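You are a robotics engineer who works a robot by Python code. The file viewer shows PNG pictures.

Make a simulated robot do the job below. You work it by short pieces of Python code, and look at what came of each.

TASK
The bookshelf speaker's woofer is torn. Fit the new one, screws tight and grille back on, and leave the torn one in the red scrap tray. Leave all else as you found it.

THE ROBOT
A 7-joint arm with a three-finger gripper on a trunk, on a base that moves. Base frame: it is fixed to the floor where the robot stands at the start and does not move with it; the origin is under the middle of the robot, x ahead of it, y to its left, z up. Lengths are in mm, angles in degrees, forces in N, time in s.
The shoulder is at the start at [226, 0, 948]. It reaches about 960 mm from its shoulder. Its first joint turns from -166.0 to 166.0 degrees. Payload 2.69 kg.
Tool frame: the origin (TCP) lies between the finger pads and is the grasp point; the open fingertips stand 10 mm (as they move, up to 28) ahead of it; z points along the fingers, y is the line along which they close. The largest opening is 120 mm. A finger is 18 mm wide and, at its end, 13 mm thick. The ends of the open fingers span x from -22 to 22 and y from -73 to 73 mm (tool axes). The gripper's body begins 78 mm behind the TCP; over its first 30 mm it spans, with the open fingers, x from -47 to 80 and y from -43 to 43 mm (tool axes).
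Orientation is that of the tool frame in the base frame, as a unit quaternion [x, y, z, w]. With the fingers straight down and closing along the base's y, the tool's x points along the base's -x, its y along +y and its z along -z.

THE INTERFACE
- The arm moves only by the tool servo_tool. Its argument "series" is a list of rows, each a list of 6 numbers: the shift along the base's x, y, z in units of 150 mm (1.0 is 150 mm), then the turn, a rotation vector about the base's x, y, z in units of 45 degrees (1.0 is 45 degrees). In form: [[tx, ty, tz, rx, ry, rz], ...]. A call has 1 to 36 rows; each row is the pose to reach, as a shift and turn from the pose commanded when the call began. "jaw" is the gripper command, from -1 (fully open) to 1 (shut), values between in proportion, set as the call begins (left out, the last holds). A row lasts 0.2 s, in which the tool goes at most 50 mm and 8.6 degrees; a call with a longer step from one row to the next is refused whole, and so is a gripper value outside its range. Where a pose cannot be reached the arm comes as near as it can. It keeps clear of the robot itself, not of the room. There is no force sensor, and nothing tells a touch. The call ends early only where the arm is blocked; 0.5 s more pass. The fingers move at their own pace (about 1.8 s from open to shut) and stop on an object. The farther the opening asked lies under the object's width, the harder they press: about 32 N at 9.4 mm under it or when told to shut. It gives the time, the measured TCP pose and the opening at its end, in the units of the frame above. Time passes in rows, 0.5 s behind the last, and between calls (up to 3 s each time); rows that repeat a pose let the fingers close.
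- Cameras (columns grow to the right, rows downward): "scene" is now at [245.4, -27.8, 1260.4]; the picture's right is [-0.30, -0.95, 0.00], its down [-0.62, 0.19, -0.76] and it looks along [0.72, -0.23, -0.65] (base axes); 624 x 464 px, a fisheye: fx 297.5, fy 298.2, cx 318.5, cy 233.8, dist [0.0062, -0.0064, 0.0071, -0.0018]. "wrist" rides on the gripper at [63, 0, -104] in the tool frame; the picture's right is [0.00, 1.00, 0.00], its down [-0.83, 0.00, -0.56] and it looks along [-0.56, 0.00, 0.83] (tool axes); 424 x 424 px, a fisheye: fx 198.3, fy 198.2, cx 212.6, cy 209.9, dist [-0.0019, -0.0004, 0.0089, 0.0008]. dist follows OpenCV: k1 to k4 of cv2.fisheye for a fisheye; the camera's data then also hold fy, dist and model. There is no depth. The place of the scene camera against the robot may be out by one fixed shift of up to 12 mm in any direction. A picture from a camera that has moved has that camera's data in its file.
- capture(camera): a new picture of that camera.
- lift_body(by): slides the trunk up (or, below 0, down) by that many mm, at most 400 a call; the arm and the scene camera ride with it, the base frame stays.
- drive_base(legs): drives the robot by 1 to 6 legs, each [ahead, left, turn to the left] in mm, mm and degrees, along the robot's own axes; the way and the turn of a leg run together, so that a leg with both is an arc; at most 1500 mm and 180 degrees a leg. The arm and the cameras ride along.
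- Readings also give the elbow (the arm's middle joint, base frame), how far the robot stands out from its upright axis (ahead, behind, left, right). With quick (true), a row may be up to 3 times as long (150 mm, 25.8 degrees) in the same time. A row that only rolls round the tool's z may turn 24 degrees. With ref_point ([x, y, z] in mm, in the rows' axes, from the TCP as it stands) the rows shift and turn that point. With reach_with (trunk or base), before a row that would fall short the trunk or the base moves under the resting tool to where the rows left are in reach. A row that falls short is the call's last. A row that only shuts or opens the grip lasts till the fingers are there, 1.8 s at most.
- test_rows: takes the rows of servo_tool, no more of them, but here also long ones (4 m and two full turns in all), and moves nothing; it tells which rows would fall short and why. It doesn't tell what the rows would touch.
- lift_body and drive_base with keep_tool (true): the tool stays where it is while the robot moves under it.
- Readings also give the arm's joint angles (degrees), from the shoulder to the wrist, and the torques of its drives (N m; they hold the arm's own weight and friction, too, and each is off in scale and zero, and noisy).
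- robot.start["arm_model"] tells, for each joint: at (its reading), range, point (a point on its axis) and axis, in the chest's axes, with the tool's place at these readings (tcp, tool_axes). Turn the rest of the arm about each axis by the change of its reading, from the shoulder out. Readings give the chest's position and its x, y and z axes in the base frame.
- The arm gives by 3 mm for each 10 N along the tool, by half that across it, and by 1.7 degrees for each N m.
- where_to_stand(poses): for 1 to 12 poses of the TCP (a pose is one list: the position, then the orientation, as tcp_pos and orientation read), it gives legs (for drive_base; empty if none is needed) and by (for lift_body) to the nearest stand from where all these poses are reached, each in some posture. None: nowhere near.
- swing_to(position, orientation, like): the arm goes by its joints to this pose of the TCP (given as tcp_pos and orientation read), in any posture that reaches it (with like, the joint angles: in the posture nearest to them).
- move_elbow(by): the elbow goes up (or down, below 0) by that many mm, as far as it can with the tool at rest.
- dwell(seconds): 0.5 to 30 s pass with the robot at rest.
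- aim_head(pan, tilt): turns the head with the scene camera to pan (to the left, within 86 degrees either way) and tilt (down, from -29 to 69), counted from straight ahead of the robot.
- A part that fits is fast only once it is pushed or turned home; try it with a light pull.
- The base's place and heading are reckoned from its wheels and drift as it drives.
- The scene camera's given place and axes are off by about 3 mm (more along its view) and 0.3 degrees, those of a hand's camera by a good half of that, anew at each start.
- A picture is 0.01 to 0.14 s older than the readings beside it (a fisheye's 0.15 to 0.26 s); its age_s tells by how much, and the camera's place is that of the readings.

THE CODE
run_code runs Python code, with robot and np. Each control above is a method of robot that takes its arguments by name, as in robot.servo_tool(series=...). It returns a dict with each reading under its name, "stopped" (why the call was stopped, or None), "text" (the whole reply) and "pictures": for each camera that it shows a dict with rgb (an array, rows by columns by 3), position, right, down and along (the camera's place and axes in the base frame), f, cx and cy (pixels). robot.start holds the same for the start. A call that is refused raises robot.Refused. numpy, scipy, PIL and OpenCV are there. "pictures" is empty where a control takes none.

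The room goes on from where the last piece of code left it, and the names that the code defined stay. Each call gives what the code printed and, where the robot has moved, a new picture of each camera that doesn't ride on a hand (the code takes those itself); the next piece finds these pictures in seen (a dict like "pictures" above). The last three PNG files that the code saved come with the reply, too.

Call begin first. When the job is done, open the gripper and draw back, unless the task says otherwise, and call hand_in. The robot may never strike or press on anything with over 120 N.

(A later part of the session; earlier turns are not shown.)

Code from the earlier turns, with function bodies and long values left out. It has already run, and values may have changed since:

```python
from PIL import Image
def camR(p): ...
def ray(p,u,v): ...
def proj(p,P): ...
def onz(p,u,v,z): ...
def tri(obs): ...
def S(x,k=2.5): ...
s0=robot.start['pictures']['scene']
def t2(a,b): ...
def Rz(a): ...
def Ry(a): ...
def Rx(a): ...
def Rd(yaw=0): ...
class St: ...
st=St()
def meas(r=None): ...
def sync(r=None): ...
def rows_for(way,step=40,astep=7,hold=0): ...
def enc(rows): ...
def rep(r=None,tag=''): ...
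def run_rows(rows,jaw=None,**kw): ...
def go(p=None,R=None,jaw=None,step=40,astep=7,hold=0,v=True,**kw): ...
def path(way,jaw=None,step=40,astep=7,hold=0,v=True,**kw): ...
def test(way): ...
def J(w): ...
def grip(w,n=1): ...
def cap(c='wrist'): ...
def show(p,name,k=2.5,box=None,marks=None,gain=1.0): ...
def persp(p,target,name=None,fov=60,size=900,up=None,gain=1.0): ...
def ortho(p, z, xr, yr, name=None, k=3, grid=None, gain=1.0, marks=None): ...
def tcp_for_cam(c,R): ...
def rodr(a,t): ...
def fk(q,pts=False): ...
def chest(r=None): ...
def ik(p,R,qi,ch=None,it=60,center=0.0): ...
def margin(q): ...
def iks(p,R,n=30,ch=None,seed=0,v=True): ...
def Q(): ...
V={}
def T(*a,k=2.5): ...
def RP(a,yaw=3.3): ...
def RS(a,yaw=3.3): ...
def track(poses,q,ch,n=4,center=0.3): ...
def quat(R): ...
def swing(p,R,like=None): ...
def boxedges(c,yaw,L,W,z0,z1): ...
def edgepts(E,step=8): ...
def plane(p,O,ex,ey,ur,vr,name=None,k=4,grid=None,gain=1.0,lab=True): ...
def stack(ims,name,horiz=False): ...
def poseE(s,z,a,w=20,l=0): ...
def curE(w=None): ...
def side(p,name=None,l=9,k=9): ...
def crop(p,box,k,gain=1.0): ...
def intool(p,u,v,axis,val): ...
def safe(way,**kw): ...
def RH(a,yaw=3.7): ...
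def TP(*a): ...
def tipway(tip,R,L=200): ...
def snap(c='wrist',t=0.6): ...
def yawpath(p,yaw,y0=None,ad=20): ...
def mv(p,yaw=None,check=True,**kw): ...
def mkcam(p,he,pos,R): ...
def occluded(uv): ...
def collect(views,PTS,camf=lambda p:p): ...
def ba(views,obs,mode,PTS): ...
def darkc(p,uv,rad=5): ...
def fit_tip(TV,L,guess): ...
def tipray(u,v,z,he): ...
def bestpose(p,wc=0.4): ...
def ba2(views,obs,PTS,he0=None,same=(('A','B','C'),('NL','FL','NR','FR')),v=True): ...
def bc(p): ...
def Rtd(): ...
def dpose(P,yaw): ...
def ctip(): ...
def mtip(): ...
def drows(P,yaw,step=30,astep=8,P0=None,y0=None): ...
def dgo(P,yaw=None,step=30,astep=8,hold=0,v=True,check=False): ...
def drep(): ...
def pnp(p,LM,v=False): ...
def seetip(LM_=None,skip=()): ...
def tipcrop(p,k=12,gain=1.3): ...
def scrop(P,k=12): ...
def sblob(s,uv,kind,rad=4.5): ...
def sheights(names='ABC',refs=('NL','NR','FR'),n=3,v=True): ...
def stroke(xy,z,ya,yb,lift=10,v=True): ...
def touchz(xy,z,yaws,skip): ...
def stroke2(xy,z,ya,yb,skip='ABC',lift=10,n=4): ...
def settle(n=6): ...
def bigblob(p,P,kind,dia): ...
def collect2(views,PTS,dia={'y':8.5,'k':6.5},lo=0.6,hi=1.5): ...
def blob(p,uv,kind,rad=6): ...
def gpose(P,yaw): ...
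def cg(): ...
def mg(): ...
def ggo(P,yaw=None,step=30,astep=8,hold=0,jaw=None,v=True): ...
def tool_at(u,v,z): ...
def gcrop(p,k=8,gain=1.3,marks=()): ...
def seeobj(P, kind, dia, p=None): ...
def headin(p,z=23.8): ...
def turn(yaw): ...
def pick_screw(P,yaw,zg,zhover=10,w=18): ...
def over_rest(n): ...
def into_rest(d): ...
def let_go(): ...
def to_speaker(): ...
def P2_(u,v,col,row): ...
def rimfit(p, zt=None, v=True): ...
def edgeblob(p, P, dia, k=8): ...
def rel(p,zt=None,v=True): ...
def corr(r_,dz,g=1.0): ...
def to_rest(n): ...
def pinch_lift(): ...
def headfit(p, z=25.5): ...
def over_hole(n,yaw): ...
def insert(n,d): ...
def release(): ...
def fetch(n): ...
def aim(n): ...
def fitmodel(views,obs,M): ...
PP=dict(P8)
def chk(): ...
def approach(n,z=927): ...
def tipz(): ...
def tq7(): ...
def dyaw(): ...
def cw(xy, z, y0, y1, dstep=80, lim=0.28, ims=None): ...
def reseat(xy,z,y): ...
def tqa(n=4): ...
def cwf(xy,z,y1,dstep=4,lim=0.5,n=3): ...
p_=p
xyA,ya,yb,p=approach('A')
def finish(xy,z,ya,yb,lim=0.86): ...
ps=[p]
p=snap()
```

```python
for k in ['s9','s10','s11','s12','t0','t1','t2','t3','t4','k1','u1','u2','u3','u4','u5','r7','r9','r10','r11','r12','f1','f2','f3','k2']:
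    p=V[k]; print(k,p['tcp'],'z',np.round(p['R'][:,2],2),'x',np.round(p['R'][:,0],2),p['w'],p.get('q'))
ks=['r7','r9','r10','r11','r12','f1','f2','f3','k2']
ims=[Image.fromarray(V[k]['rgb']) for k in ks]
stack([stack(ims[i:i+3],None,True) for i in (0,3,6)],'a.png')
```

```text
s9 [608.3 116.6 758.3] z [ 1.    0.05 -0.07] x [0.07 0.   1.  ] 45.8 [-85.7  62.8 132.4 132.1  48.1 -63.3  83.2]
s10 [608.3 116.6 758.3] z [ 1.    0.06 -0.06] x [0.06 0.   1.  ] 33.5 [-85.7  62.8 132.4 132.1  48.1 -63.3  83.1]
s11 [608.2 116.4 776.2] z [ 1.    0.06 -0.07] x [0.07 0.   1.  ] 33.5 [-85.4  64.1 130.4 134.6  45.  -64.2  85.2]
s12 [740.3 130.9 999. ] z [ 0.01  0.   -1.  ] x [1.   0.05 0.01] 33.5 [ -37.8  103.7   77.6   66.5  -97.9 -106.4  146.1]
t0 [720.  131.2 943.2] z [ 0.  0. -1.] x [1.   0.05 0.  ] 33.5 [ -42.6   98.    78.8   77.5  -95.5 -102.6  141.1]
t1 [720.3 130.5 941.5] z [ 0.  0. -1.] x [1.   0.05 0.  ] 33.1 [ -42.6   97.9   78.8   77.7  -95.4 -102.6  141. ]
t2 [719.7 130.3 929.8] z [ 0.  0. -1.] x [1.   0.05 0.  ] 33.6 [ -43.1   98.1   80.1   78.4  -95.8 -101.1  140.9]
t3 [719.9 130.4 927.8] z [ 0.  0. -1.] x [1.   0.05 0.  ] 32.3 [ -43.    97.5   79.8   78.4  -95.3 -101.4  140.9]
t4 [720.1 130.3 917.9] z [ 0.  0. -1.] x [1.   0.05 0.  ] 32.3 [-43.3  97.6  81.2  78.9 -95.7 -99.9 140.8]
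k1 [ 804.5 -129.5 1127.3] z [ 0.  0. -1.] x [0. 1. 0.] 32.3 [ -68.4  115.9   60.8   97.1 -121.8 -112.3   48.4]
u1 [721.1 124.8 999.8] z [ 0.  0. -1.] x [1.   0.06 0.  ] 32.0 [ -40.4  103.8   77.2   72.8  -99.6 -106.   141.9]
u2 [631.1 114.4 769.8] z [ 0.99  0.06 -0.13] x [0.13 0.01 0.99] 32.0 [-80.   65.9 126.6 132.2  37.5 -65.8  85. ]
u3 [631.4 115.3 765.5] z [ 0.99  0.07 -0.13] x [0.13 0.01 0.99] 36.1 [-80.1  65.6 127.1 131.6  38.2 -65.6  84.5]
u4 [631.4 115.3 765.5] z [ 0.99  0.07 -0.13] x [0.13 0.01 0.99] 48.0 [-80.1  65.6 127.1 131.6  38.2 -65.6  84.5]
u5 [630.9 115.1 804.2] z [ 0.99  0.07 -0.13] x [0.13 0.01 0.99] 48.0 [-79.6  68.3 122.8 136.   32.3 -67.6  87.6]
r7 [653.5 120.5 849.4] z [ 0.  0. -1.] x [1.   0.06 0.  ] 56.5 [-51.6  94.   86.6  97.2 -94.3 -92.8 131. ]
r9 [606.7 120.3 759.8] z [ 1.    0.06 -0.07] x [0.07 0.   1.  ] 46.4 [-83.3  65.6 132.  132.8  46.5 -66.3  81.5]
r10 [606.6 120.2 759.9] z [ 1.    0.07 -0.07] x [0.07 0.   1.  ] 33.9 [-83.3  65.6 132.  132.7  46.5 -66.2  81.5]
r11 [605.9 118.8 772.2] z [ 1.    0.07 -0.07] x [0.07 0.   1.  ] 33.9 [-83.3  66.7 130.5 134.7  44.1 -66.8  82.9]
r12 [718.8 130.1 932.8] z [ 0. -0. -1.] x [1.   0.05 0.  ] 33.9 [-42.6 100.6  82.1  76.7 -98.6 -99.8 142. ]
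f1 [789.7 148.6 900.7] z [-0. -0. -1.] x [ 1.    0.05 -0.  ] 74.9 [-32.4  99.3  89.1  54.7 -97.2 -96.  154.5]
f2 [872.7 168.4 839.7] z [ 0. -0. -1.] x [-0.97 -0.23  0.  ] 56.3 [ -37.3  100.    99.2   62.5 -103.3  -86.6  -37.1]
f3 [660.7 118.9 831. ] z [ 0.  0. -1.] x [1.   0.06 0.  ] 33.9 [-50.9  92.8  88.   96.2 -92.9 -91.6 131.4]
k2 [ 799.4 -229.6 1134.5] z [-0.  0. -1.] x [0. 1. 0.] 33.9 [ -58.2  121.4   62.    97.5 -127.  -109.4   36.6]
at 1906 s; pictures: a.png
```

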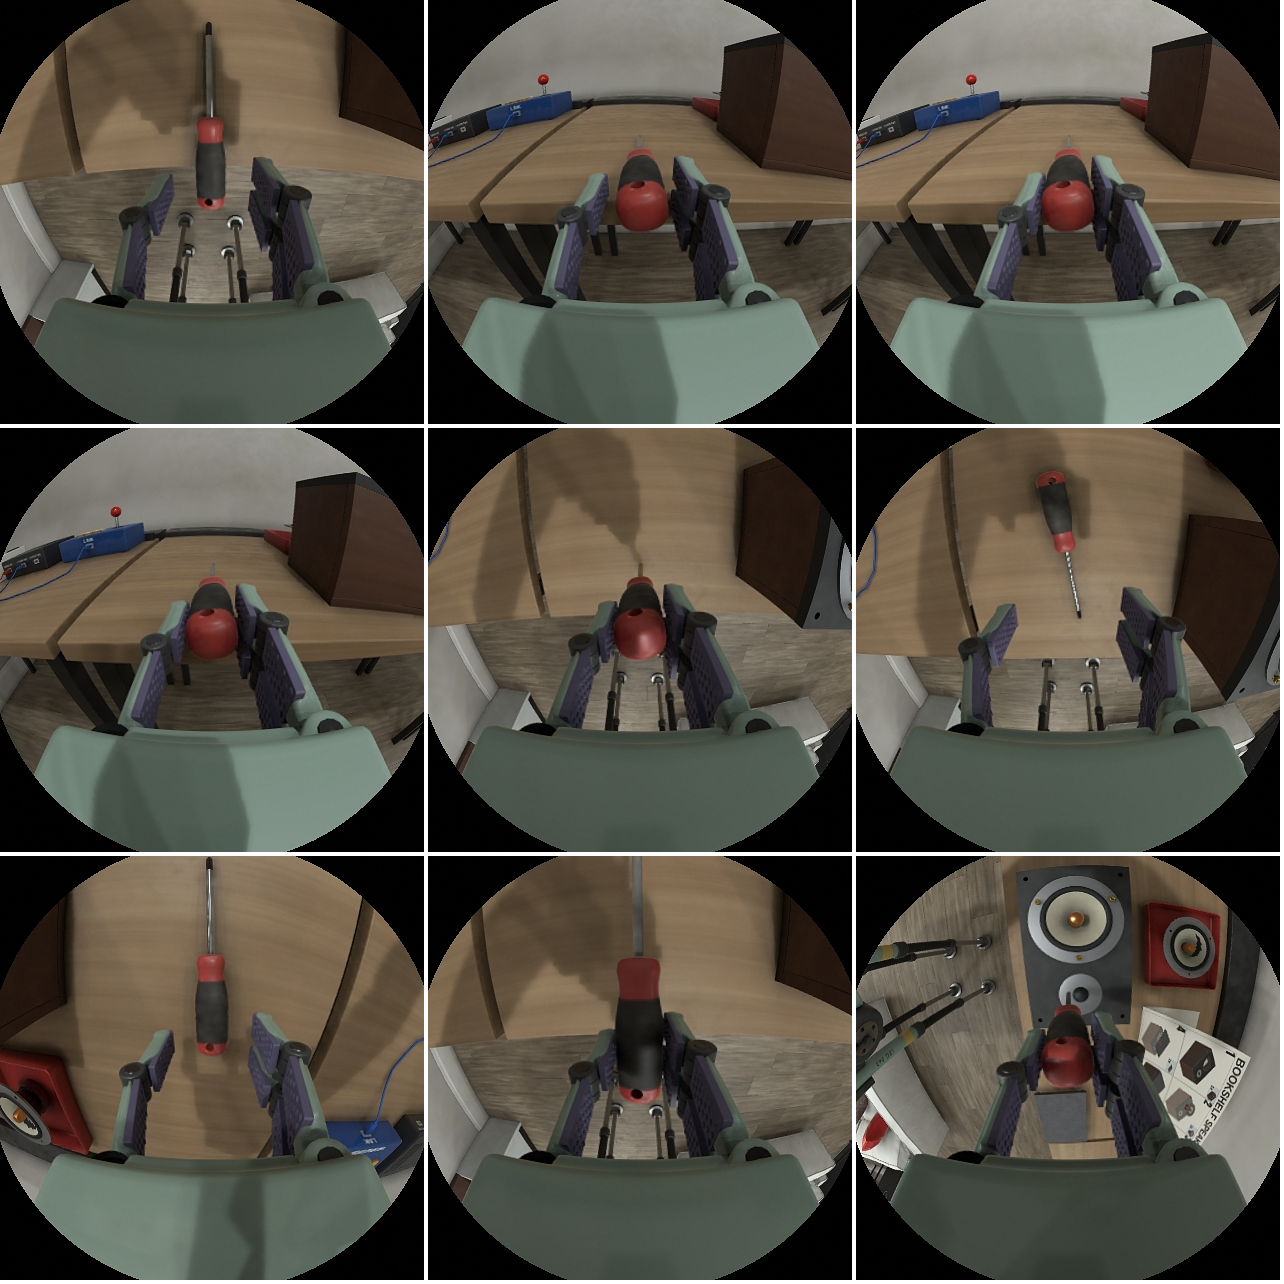

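```python
dgo([*ctip()[:2],938],v=False); chk()
dgo(ctip(),-90,astep=20,v=False)
assert dgo([750,-150,939],v=False,check=True); chk()
TIP=np.array([0,0.6,186.8])
r=robot.drive_base(legs=[[-266,314,0]]); sync(r); print(r['robot x, y, heading'],r['stopped'],st.cp,Q())
```

```text
[-96.9, 91.4, 0.4] None [ 483.   161.1 1130.1] [ -73.5  117.3   55.3  105.4 -128.5 -111.8   42.1]
at 1912 s; pictures: scene
```

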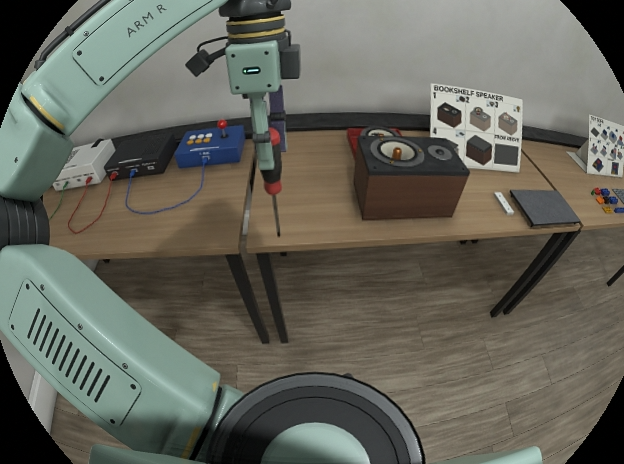

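```python
st.yaw=-90
ok=mv([640,135,1080],-135); print(ok)
if ok: ok=mv([720,125,1000],-177,hold=1); print(ok,Q())
p=snap(); V['w1']=p
a=ortho(bc(p),741,(600,900),(-60,330),None,k=2,grid=50); b=ortho(bc(V['u1']),741,(600,900),(-60,330),None,k=2,grid=50); c=ortho(bc(V['r7']),741,(600,900),(-60,330),None,k=2,grid=50)
stack([a,b],'a.png',True); c.save('b.png')
```

```text
t=1914 tcp [ 640.4  134.9 1079.5] err [ 0.4 -0.1 -0.5] aerr [-0.04  0.11 -0.23] w 33.3 stop None
True
 t=1916 tcp [ 720.1  124.3 1000.1] err [ 0.1 -0.7  0.1] aerr [-0.11 -0.23 -0.14] w 33.3 stop None
True [ -39.6  103.6   76.2   71.5  -98.9 -106.9  142.5]
at 1917 s; pictures: scene, a.png, b.png
```

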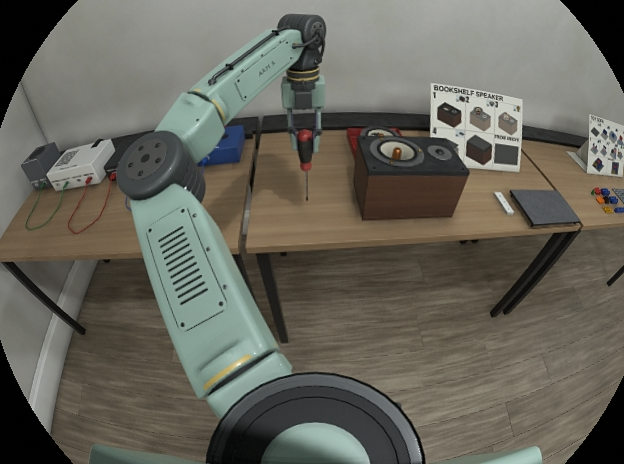

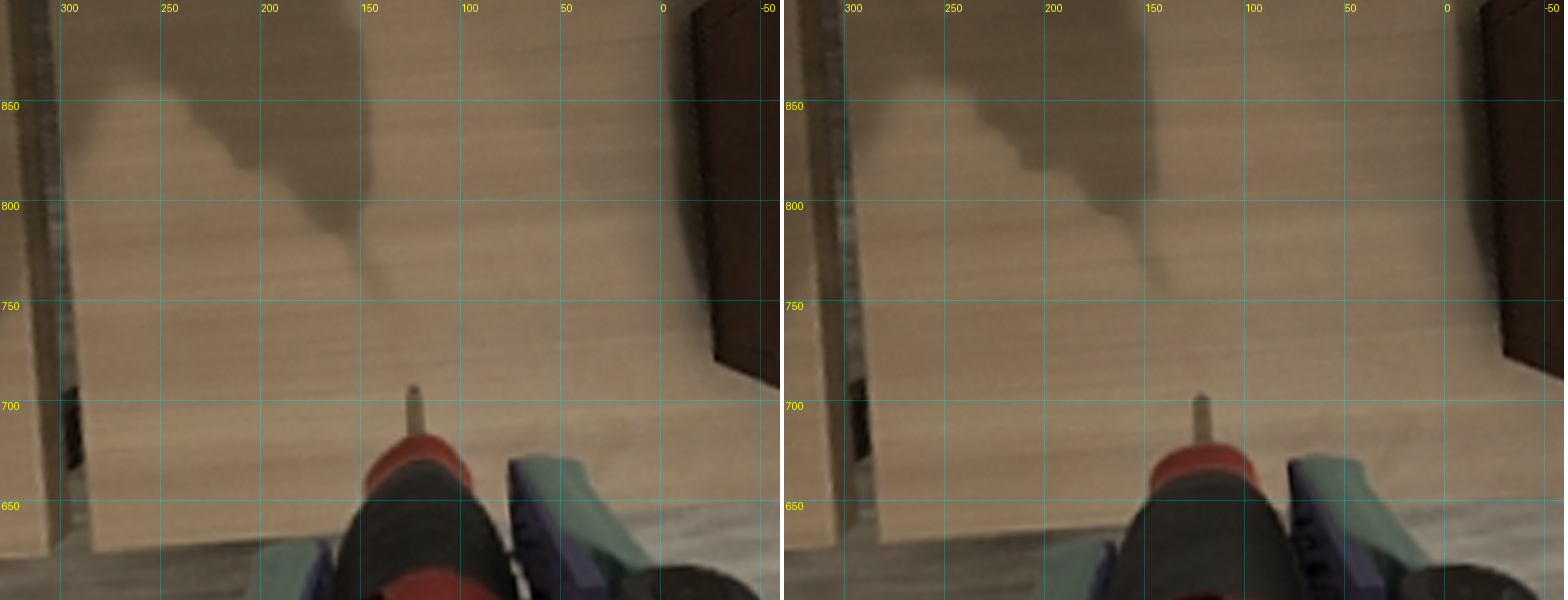

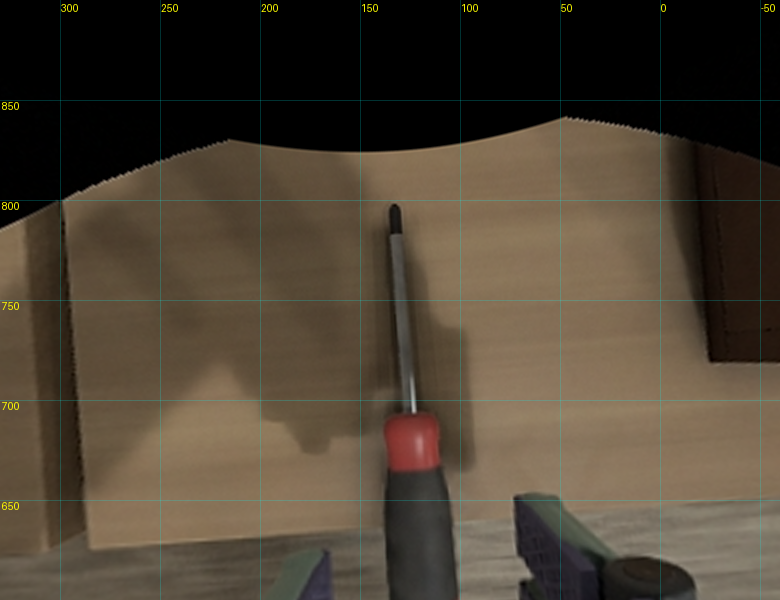

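```python
ok=safe([([720,120,980],RH(60)),([690,118,900],RH(30)),([660,116,830],RH(7))],step=25,astep=6,hold=1); print(ok,Q())
if ok:
    ok=safe([([628,115,795],RH(7)),([628,115,774],RH(7))],step=8,hold=2); print(ok,Q())
p=snap(); V['w2']=p
stack([crop(q_,(130,100,300,260),4) for q_ in (p,V['u2'])],'a.png',True); print(bestpose(p)[0],bestpose(V['u2'])[0],bestpose(V['u3'])[0])
```

```text
t=1920 tcp [660.9 115.7 829.9] err [ 0.9 -0.3 -0.1] aerr [-0.18  0.21  0.13] w 33.3 stop None
True [-75.2  70.4 115.2 134.4  24.9 -67.7  89.5]
 t=1922 tcp [627.9 114.7 773.6] err [-0.1 -0.3 -0.4] aerr [-0.18  0.21  0.13] w 33.3 stop None
True [-79.   67.  125.9 133.3  36.5 -67.5  85.1]
[627.88 114.97 773.88] [630.72 114.72 770.02] [631.38 115.65 765.94]
at 1923 s; pictures: scene, a.png
```

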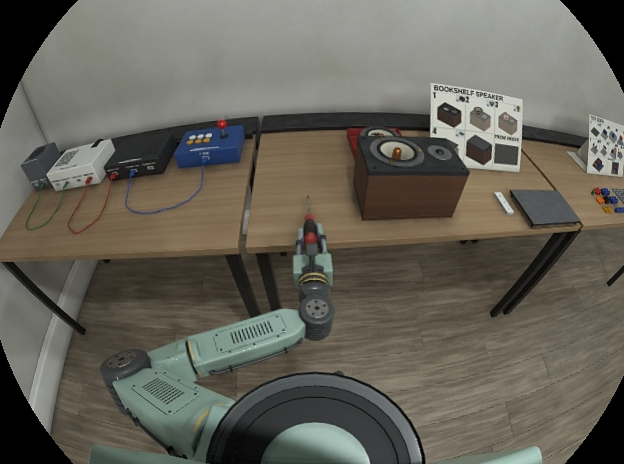

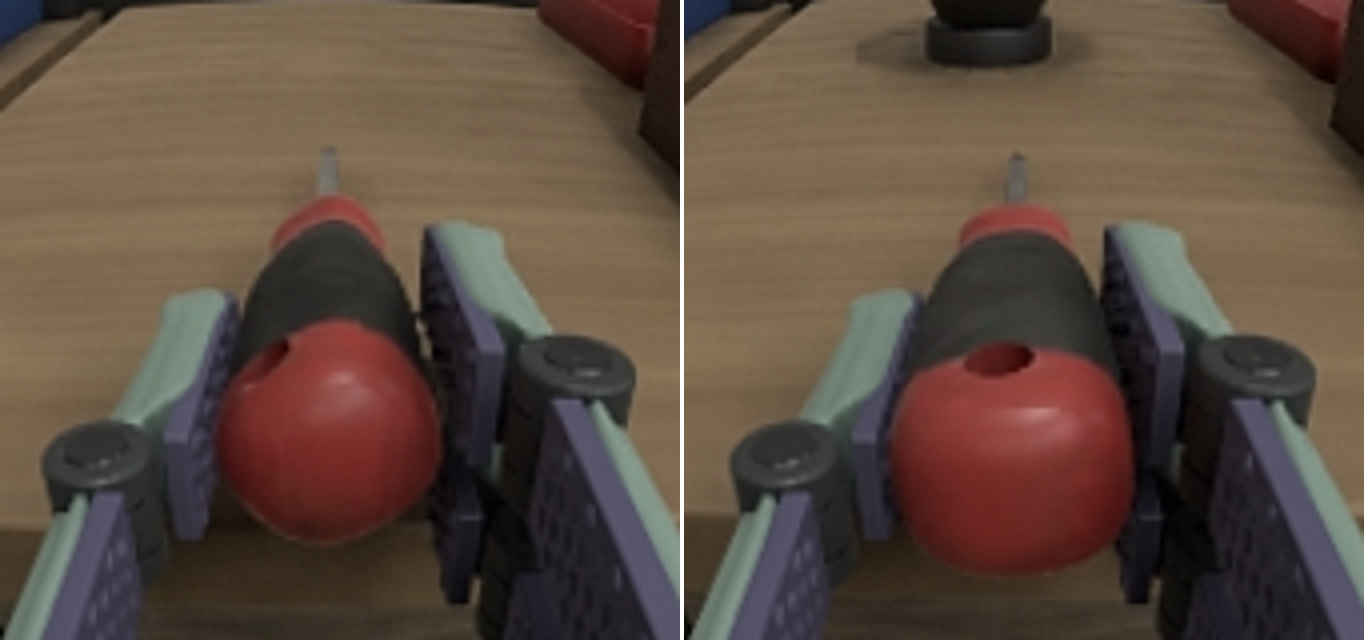

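```python
go([628,115,766.2],RH(7),step=2,hold=2); p1=snap(); print(bestpose(p1)[0],st.r['joint torques'])
grip(37,3); p2=snap()
grip(48,3); p3=snap()
stack([crop(q_,(150,110,280,260),4) for q_ in (p1,p2,p3)],'a.png',True)
```

```text
t=1924 tcp [628.  113.6 766.7] err [ 0.  -1.4  0.5] aerr [-0.17 -0.02  0.13] w 33.3 stop None
[627.89 114.92 766.2 ] [0.26, 13.72, -6.3, 10.42, 1.52, -0.12, 0.05]
 t=1926 tcp [628.  113.7 766.8] err [ 0.  -1.3  0.6] aerr [-0.09 -0.11  0.04] w 37.4 stop None
 t=1927 tcp [628.  113.7 766.7] err [ 0.  -1.3  0.5] aerr [-0.09 -0.11  0.04] w 48.1 stop None
at 1928 s; pictures: scene, a.png
```

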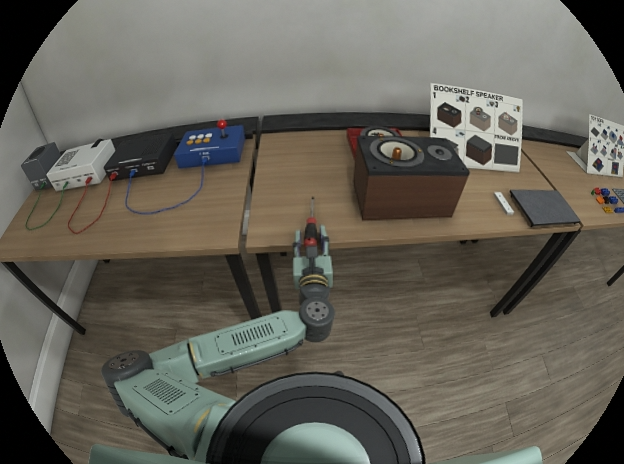

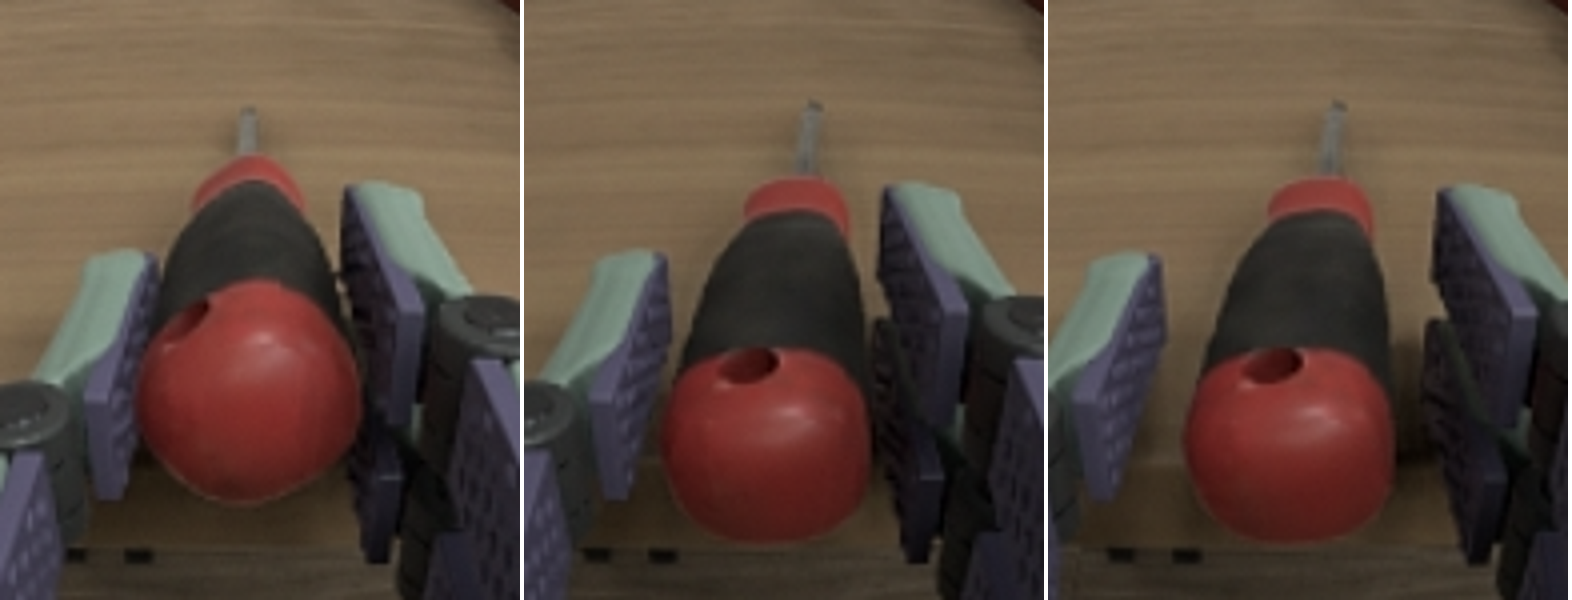

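```python
go([628,115,805],RH(7),step=6,hold=0)
ok=safe([([670,116,845],RH(10)),([700,118,880],RH(35)),([700,120,950],RH(90))],step=25,astep=6); print(ok,Q())
if ok:
    st.yaw=-176.3
    ok=mv([668,116,860],-176.3,jaw=J(56),step=20,hold=2)
p=snap(); V['w3']=p
ortho(bc(p),757,(580,850),(20,220),'a.png',k=4,grid=20)
print(Q())
```

```text
t=1930 tcp [627.6 114.2 804.1] err [-0.4 -0.8 -0.9] aerr [-0.17 -0.02  0.13] w 48.1 stop None
 t=1934 tcp [701.1 119.5 951.1] err [ 1.1 -0.5  1.1] aerr [-0.11 -0.   -0.26] w 48.1 stop None
True [ -43.9  101.3   80.    81.4  -99.9 -101.4  137.4]
 t=1935 tcp [669.2 115.5 859.4] err [ 1.2 -0.5 -0.6] aerr [ 0.   -0.11  0.2 ] w 56.6 stop None
[-49.   94.4  84.5  93.7 -94.8 -95.1 131.2]
at 1936 s; pictures: scene, a.png
```

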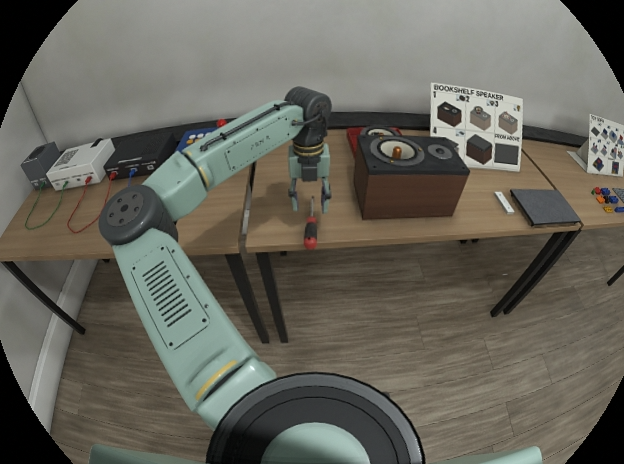

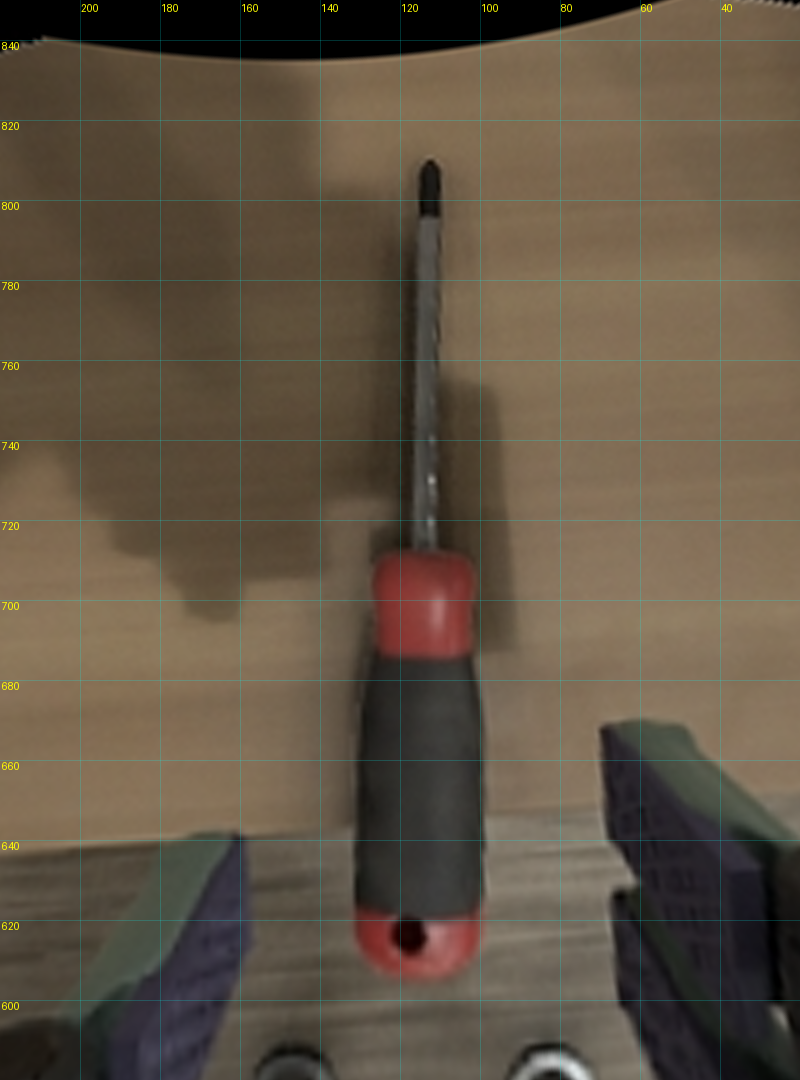

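```python
for k in ['s2','s3','s4','s5','s6']:
    p=V[k]; print(k,p['tcp'],np.round(p['R'][:,0],2),p['w'], 'cp' in p)
s0_=robot.start['pictures']['scene']
ims=[ortho(V['s2'],755,(600,860),(-60,330),None,k=2,grid=50), ortho(V['s3'],755,(600,860),(-60,330),None,k=2,grid=50)]
try:
    ims2=[ortho(s0,755,(600,860),(-60,330),None,k=2,grid=50), ortho(cap('scene'),755,(600,860),(-60,330),None,k=2,grid=50)]
    stack([stack(ims,None,True),stack(ims2,None,True)],'a.png')
except Exception as e:
    print(e); stack(ims,'a.png',True)
```

```text
s2 [708.1 141.1 899.3] [0. 1. 0.] 75.2 False
s3 [708.2  90.1 830.1] [0. 1. 0.] 75.2 False
s4 [711.2 101.5 809.2] [-0.01  1.   -0.  ] 33.0 False
s5 [659.  116.5 830. ] [ 1.    0.06 -0.01] 33.0 False
s6 [646.5 115.4 771.3] [1.   0.06 0.  ] 56.0 False
at 1936 s; pictures: a.png
```

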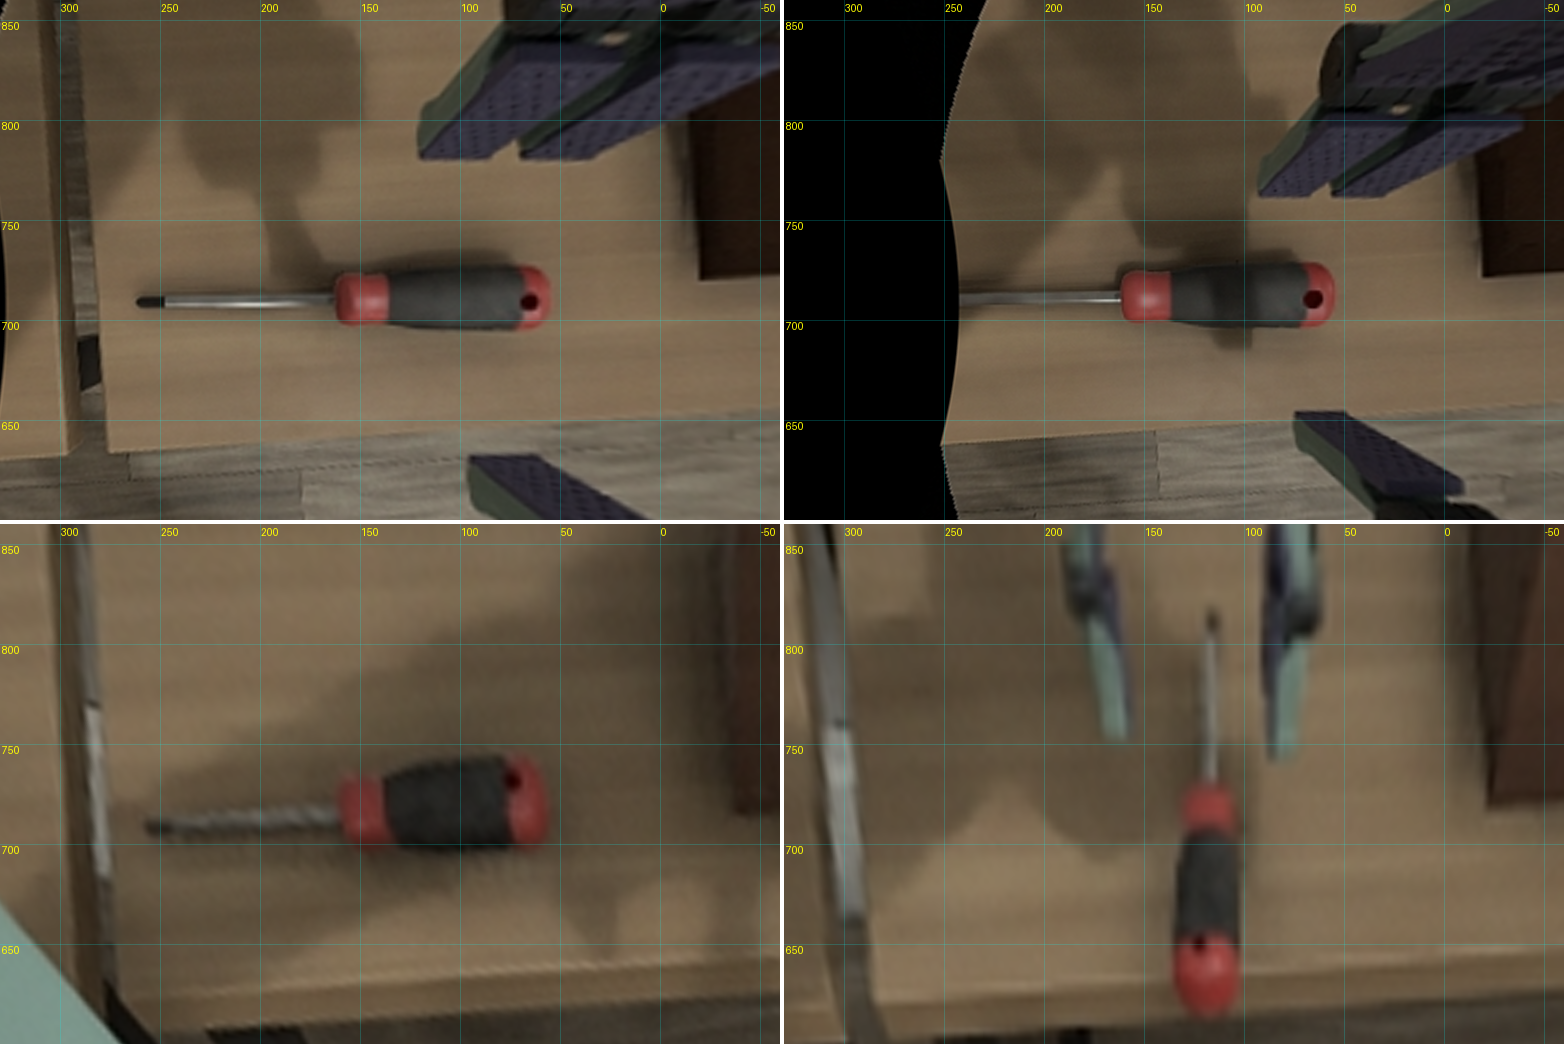

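```python
ok=mv([650.5,114.8,820],-180.85,step=15); 
ok=ok and mv([650.5,114.8,772.5],step=6,hold=2)
p1=snap()
go(jaw=1,hold=1); p2=snap()
if 28<p2['w']<38:
    mv([650.5,114.8,812],step=6,hold=1)
p3=snap()
stack([crop(q_,(130,40,300,280),3) for q_ in (p1,p2,p3)],'a.png',True)
```

```text
t=1937 tcp [651.3 115.4 819.7] err [ 0.8  0.6 -0.3] aerr [-0.   -0.23  0.28] w 56.6 stop None
 t=1939 tcp [651.6 114.3 772.8] err [ 1.1 -0.5  0.3] aerr [-0.   -0.11  0.28] w 56.6 stop None
 t=1941 tcp [651.6 114.3 773.1] err [ 1.1 -0.5  0.6] aerr [-0.   -0.23  0.28] w 33.2 stop None
 t=1943 tcp [652.  113.8 812.4] err [ 1.5 -1.   0.4] aerr [-0.   -0.11  0.28] w 33.2 stop None
at 1944 s; pictures: scene, a.png
```

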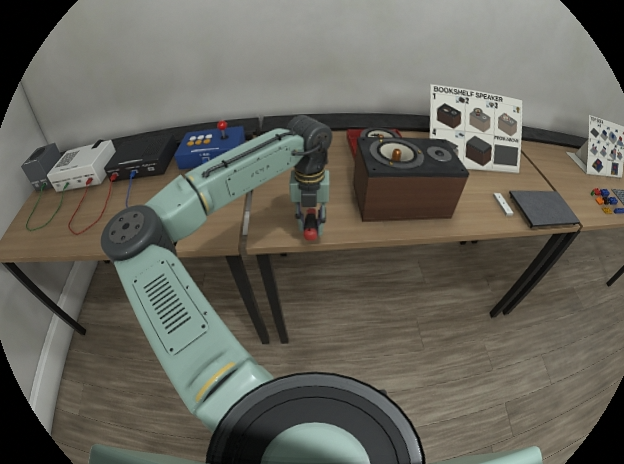

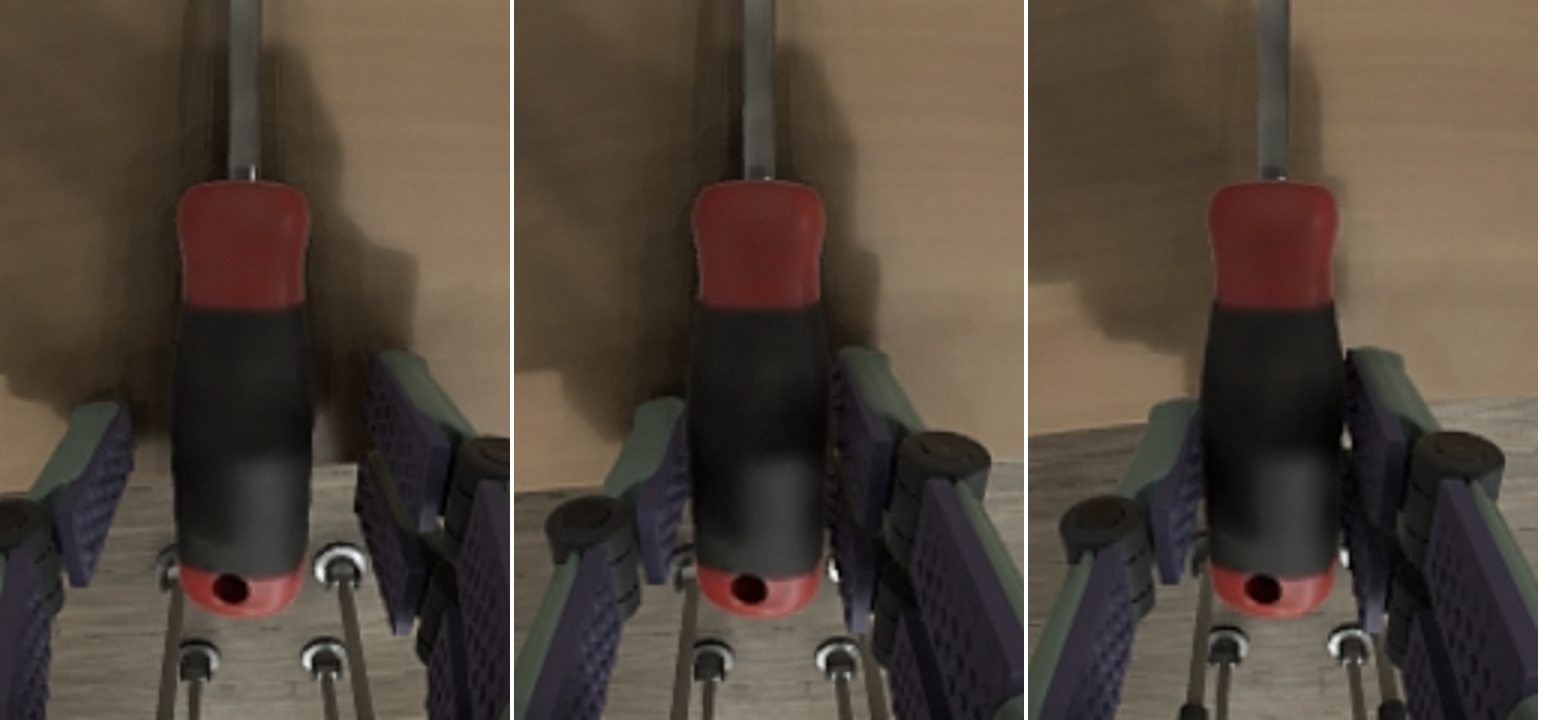

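```python
ok=mv([670,112,815],-135,step=15,astep=6) and mv([708.5,101.5,812],-89.3,step=15,astep=6,hold=1)
print(ok,Q())
if ok:
    mv([708.5,101.5,780],step=6); mv([708.5,101.5,772.3],step=2,hold=2)
    grip(37,2); grip(56,2)
    mv([708.5,101.5,830],step=8); mv([708,141,900],step=20,hold=1)
p=snap(); V['w4']=p
stack([ortho(bc(p),755,(600,860),(-60,330),None,k=2,grid=50),ortho(V['s2'],755,(600,860),(-60,330),None,k=2,grid=50)],'a.png',True)
```

```text
t=1946 tcp [671.5 112.6 814. ] err [ 1.5  0.6 -1. ] aerr [-0.21 -0.09 -0.08] w 33.2 stop None
 t=1948 tcp [708.7 102.3 812.5] err [0.2 0.8 0.5] aerr [-0.33  0.16 -0.05] w 33.2 stop None
True [-42.7  90.8  88.5  84.4 -91.  -91.5  48. ]
 t=1950 tcp [708.9 102.2 778.2] err [ 0.4  0.7 -1.8] aerr [-0.24  0.08 -0.38] w 33.2 stop None
 t=1951 tcp [709.5 102.  771.5] err [ 1.   0.5 -0.8] aerr [-0.16 -0.   -0.38] w 33.2 stop None
 t=1952 tcp [709.4 102.  771.5] err [ 0.9  0.5 -0.8] aerr [-0.16 -0.    0.27] w 37.3 stop None
 t=1953 tcp [709.5 102.  771.6] err [ 1.   0.5 -0.7] aerr [-0.16 -0.    0.27] w 56.1 stop None
 t=1955 tcp [709.2 101.1 829.2] err [ 0.7 -0.4 -0.8] aerr [-0.16 -0.    0.27] w 56.1 stop None
 t=1957 tcp [708.5 141.  899.8] err [ 0.5  0.  -0.2] aerr [-0.16 -0.    0.27] w 56.1 stop None
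at 1957 s; pictures: scene, a.png
```

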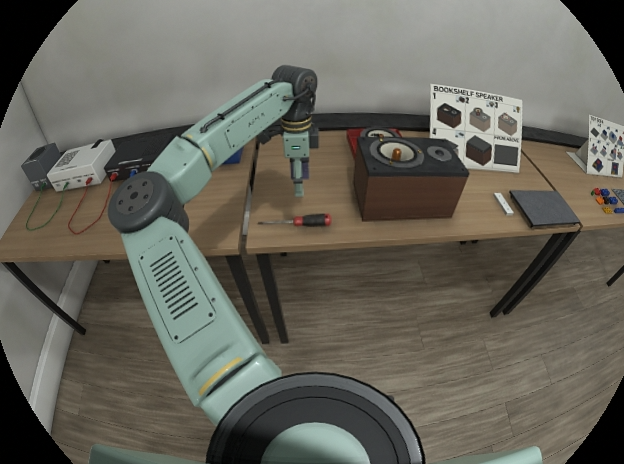

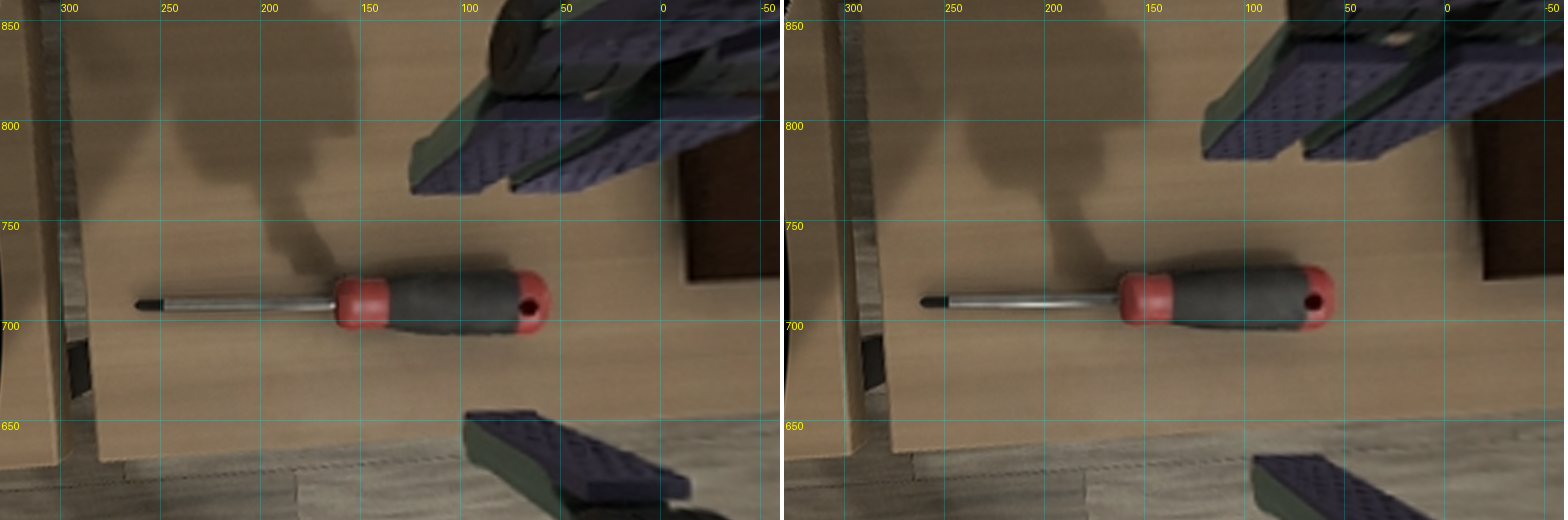

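```python
ok=mv([660,130,1010],-90,step=30); print(ok)
r=robot.drive_base(legs=[[35,-283,0]]); sync(r); print(r['robot x, y, heading'],r['stopped'],st.cp,Q())
st.yaw=-90
ok=mv([800,-150,1000],-90,hold=1); p=snap(); V['n1']=p
show(p,'a.png')
ks=['h6','h7','h8','g2']
for k in ks+['p4','p5','p6','p7','p8','p9','h1','h2','h3','h4','h5','p1','p2','p3']: print(k,V[k]['tcp'],np.round(V[k]['R'][:,2],3),V[k]['w'],V[k].get('q'))
stack([stack([crop(V[k],(0,0,424,424),2,1.5) for k in ks[i:i+2]],None,True) for i in (0,2)],'b.png')
```

```text
t=1959 tcp [ 658.5  129.7 1009.9] err [-1.5 -0.3 -0.1] aerr [-0.16 -0.16 -0.08] w 56.1 stop None
True
[-61.7, -186.7, 0.7] None [ 693.3 -150.8 1009.5] [ -49.4  106.6   76.1   87.  -106.3 -104.1   48.6]
 t=1963 tcp [ 801.8 -148.3 1001.8] err [1.8 1.7 1.8] aerr [-0.16 -0.   -0.  ] w 56.1 stop None
h6 [ 726.8 -177.2  933.1] [ 1.    0.05 -0.04] 11.0 [-68.9  80.7 102.7 134.7  13.7 -70.4  -1.6]
h7 [ 727.5 -177.3  948.3] [ 1.    0.06 -0.01] 11.0 [-68.9  80.7 101.4 135.1  15.  -70.5  -1.5]
h8 [ 726.9 -177.5  980.1] [ 1.    0.06 -0.01] 11.0 [-68.7  83.3  97.5 136.   10.  -71.1  -0.4]
g2 [ 665.5 -190.2  925.2] [ 1.    0.06 -0.01] 20.0 [-71.4  81.2 109.7 144.2  21.8 -78.6  -4.2]
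p4 [ 690.7 -733.9  763.1] [1.   0.07 0.01] 11.0 [-73.9  66.2 130.7 127.2  49.4 -72.1 -14.3]
p5 [ 691.8 -733.6  765.6] [1.   0.07 0.  ] 16.7 [-73.9  66.5 130.3 127.7  48.3 -72.  -13.7]
p6 [ 691.7 -733.6  765.3] [1.   0.07 0.  ] 16.5 [-74.   66.4 130.4 127.6  48.5 -72.  -13.9]
p7 [ 687.2 -732.3  762.8] [1.   0.07 0.  ] 16.8 [-74.3  66.4 131.  128.1  49.  -72.4 -13.8]
p8 [ 649.5 -737.2  762.8] [ 1.    0.07 -0.  ] 17.1 [-77.4  66.7 136.3 132.6  52.7 -75.3 -13.2]
p9 [ 698.5 -734.7 1018.2] [ 0.  0. -1.] 17.1 [ -48.7  107.5   74.2   90.8 -108.2 -104.8   43. ]
h1 [ 712.1 -177.5  944.2] [ 0.67  0.04 -0.74] 20.0 [-63.4  98.4  81.2 123.7 -63.4 -75.3  21.2]
h2 [ 723.5 -177.4  945.4] [ 0.66  0.04 -0.75] 27.1 [-62.3  98.2  81.4 121.5 -63.4 -74.9  22.4]
h3 [ 724.4 -178.4  950.7] [ 0.67  0.04 -0.74] 27.3 [-62.1  98.5  80.8 121.  -64.1 -75.2  22.8]
h4 [ 717.  -178.1  948.4] [ 0.9   0.05 -0.43] 27.3 [-67.5  91.6  89.1 134.8 -28.2 -72.3   8.3]
h5 [ 727.5 -178.4  939.5] [ 1.    0.06 -0.05] 26.9 [-68.9  81.5 101.6 135.2  11.8 -70.6  -1.2]
p1 [ 753.1 -726.9  998.4] [ 1.    0.06 -0.  ] 11.0 [-68.6  84.7  94.6 136.6   6.5 -71.5   0.7]
p2 [ 692.  -730.6  823.2] [ 1.    0.06 -0.  ] 11.0 [-74.4  70.9 124.3 135.2  40.2 -73.4  -8.7]
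p3 [ 689.7 -732.9  769.4] [ 1.    0.06 -0.  ] 11.0 [-74.1  66.9 130.  128.7  47.7 -72.2 -13.3]
at 1964 s; pictures: scene, a.png, b.png
```

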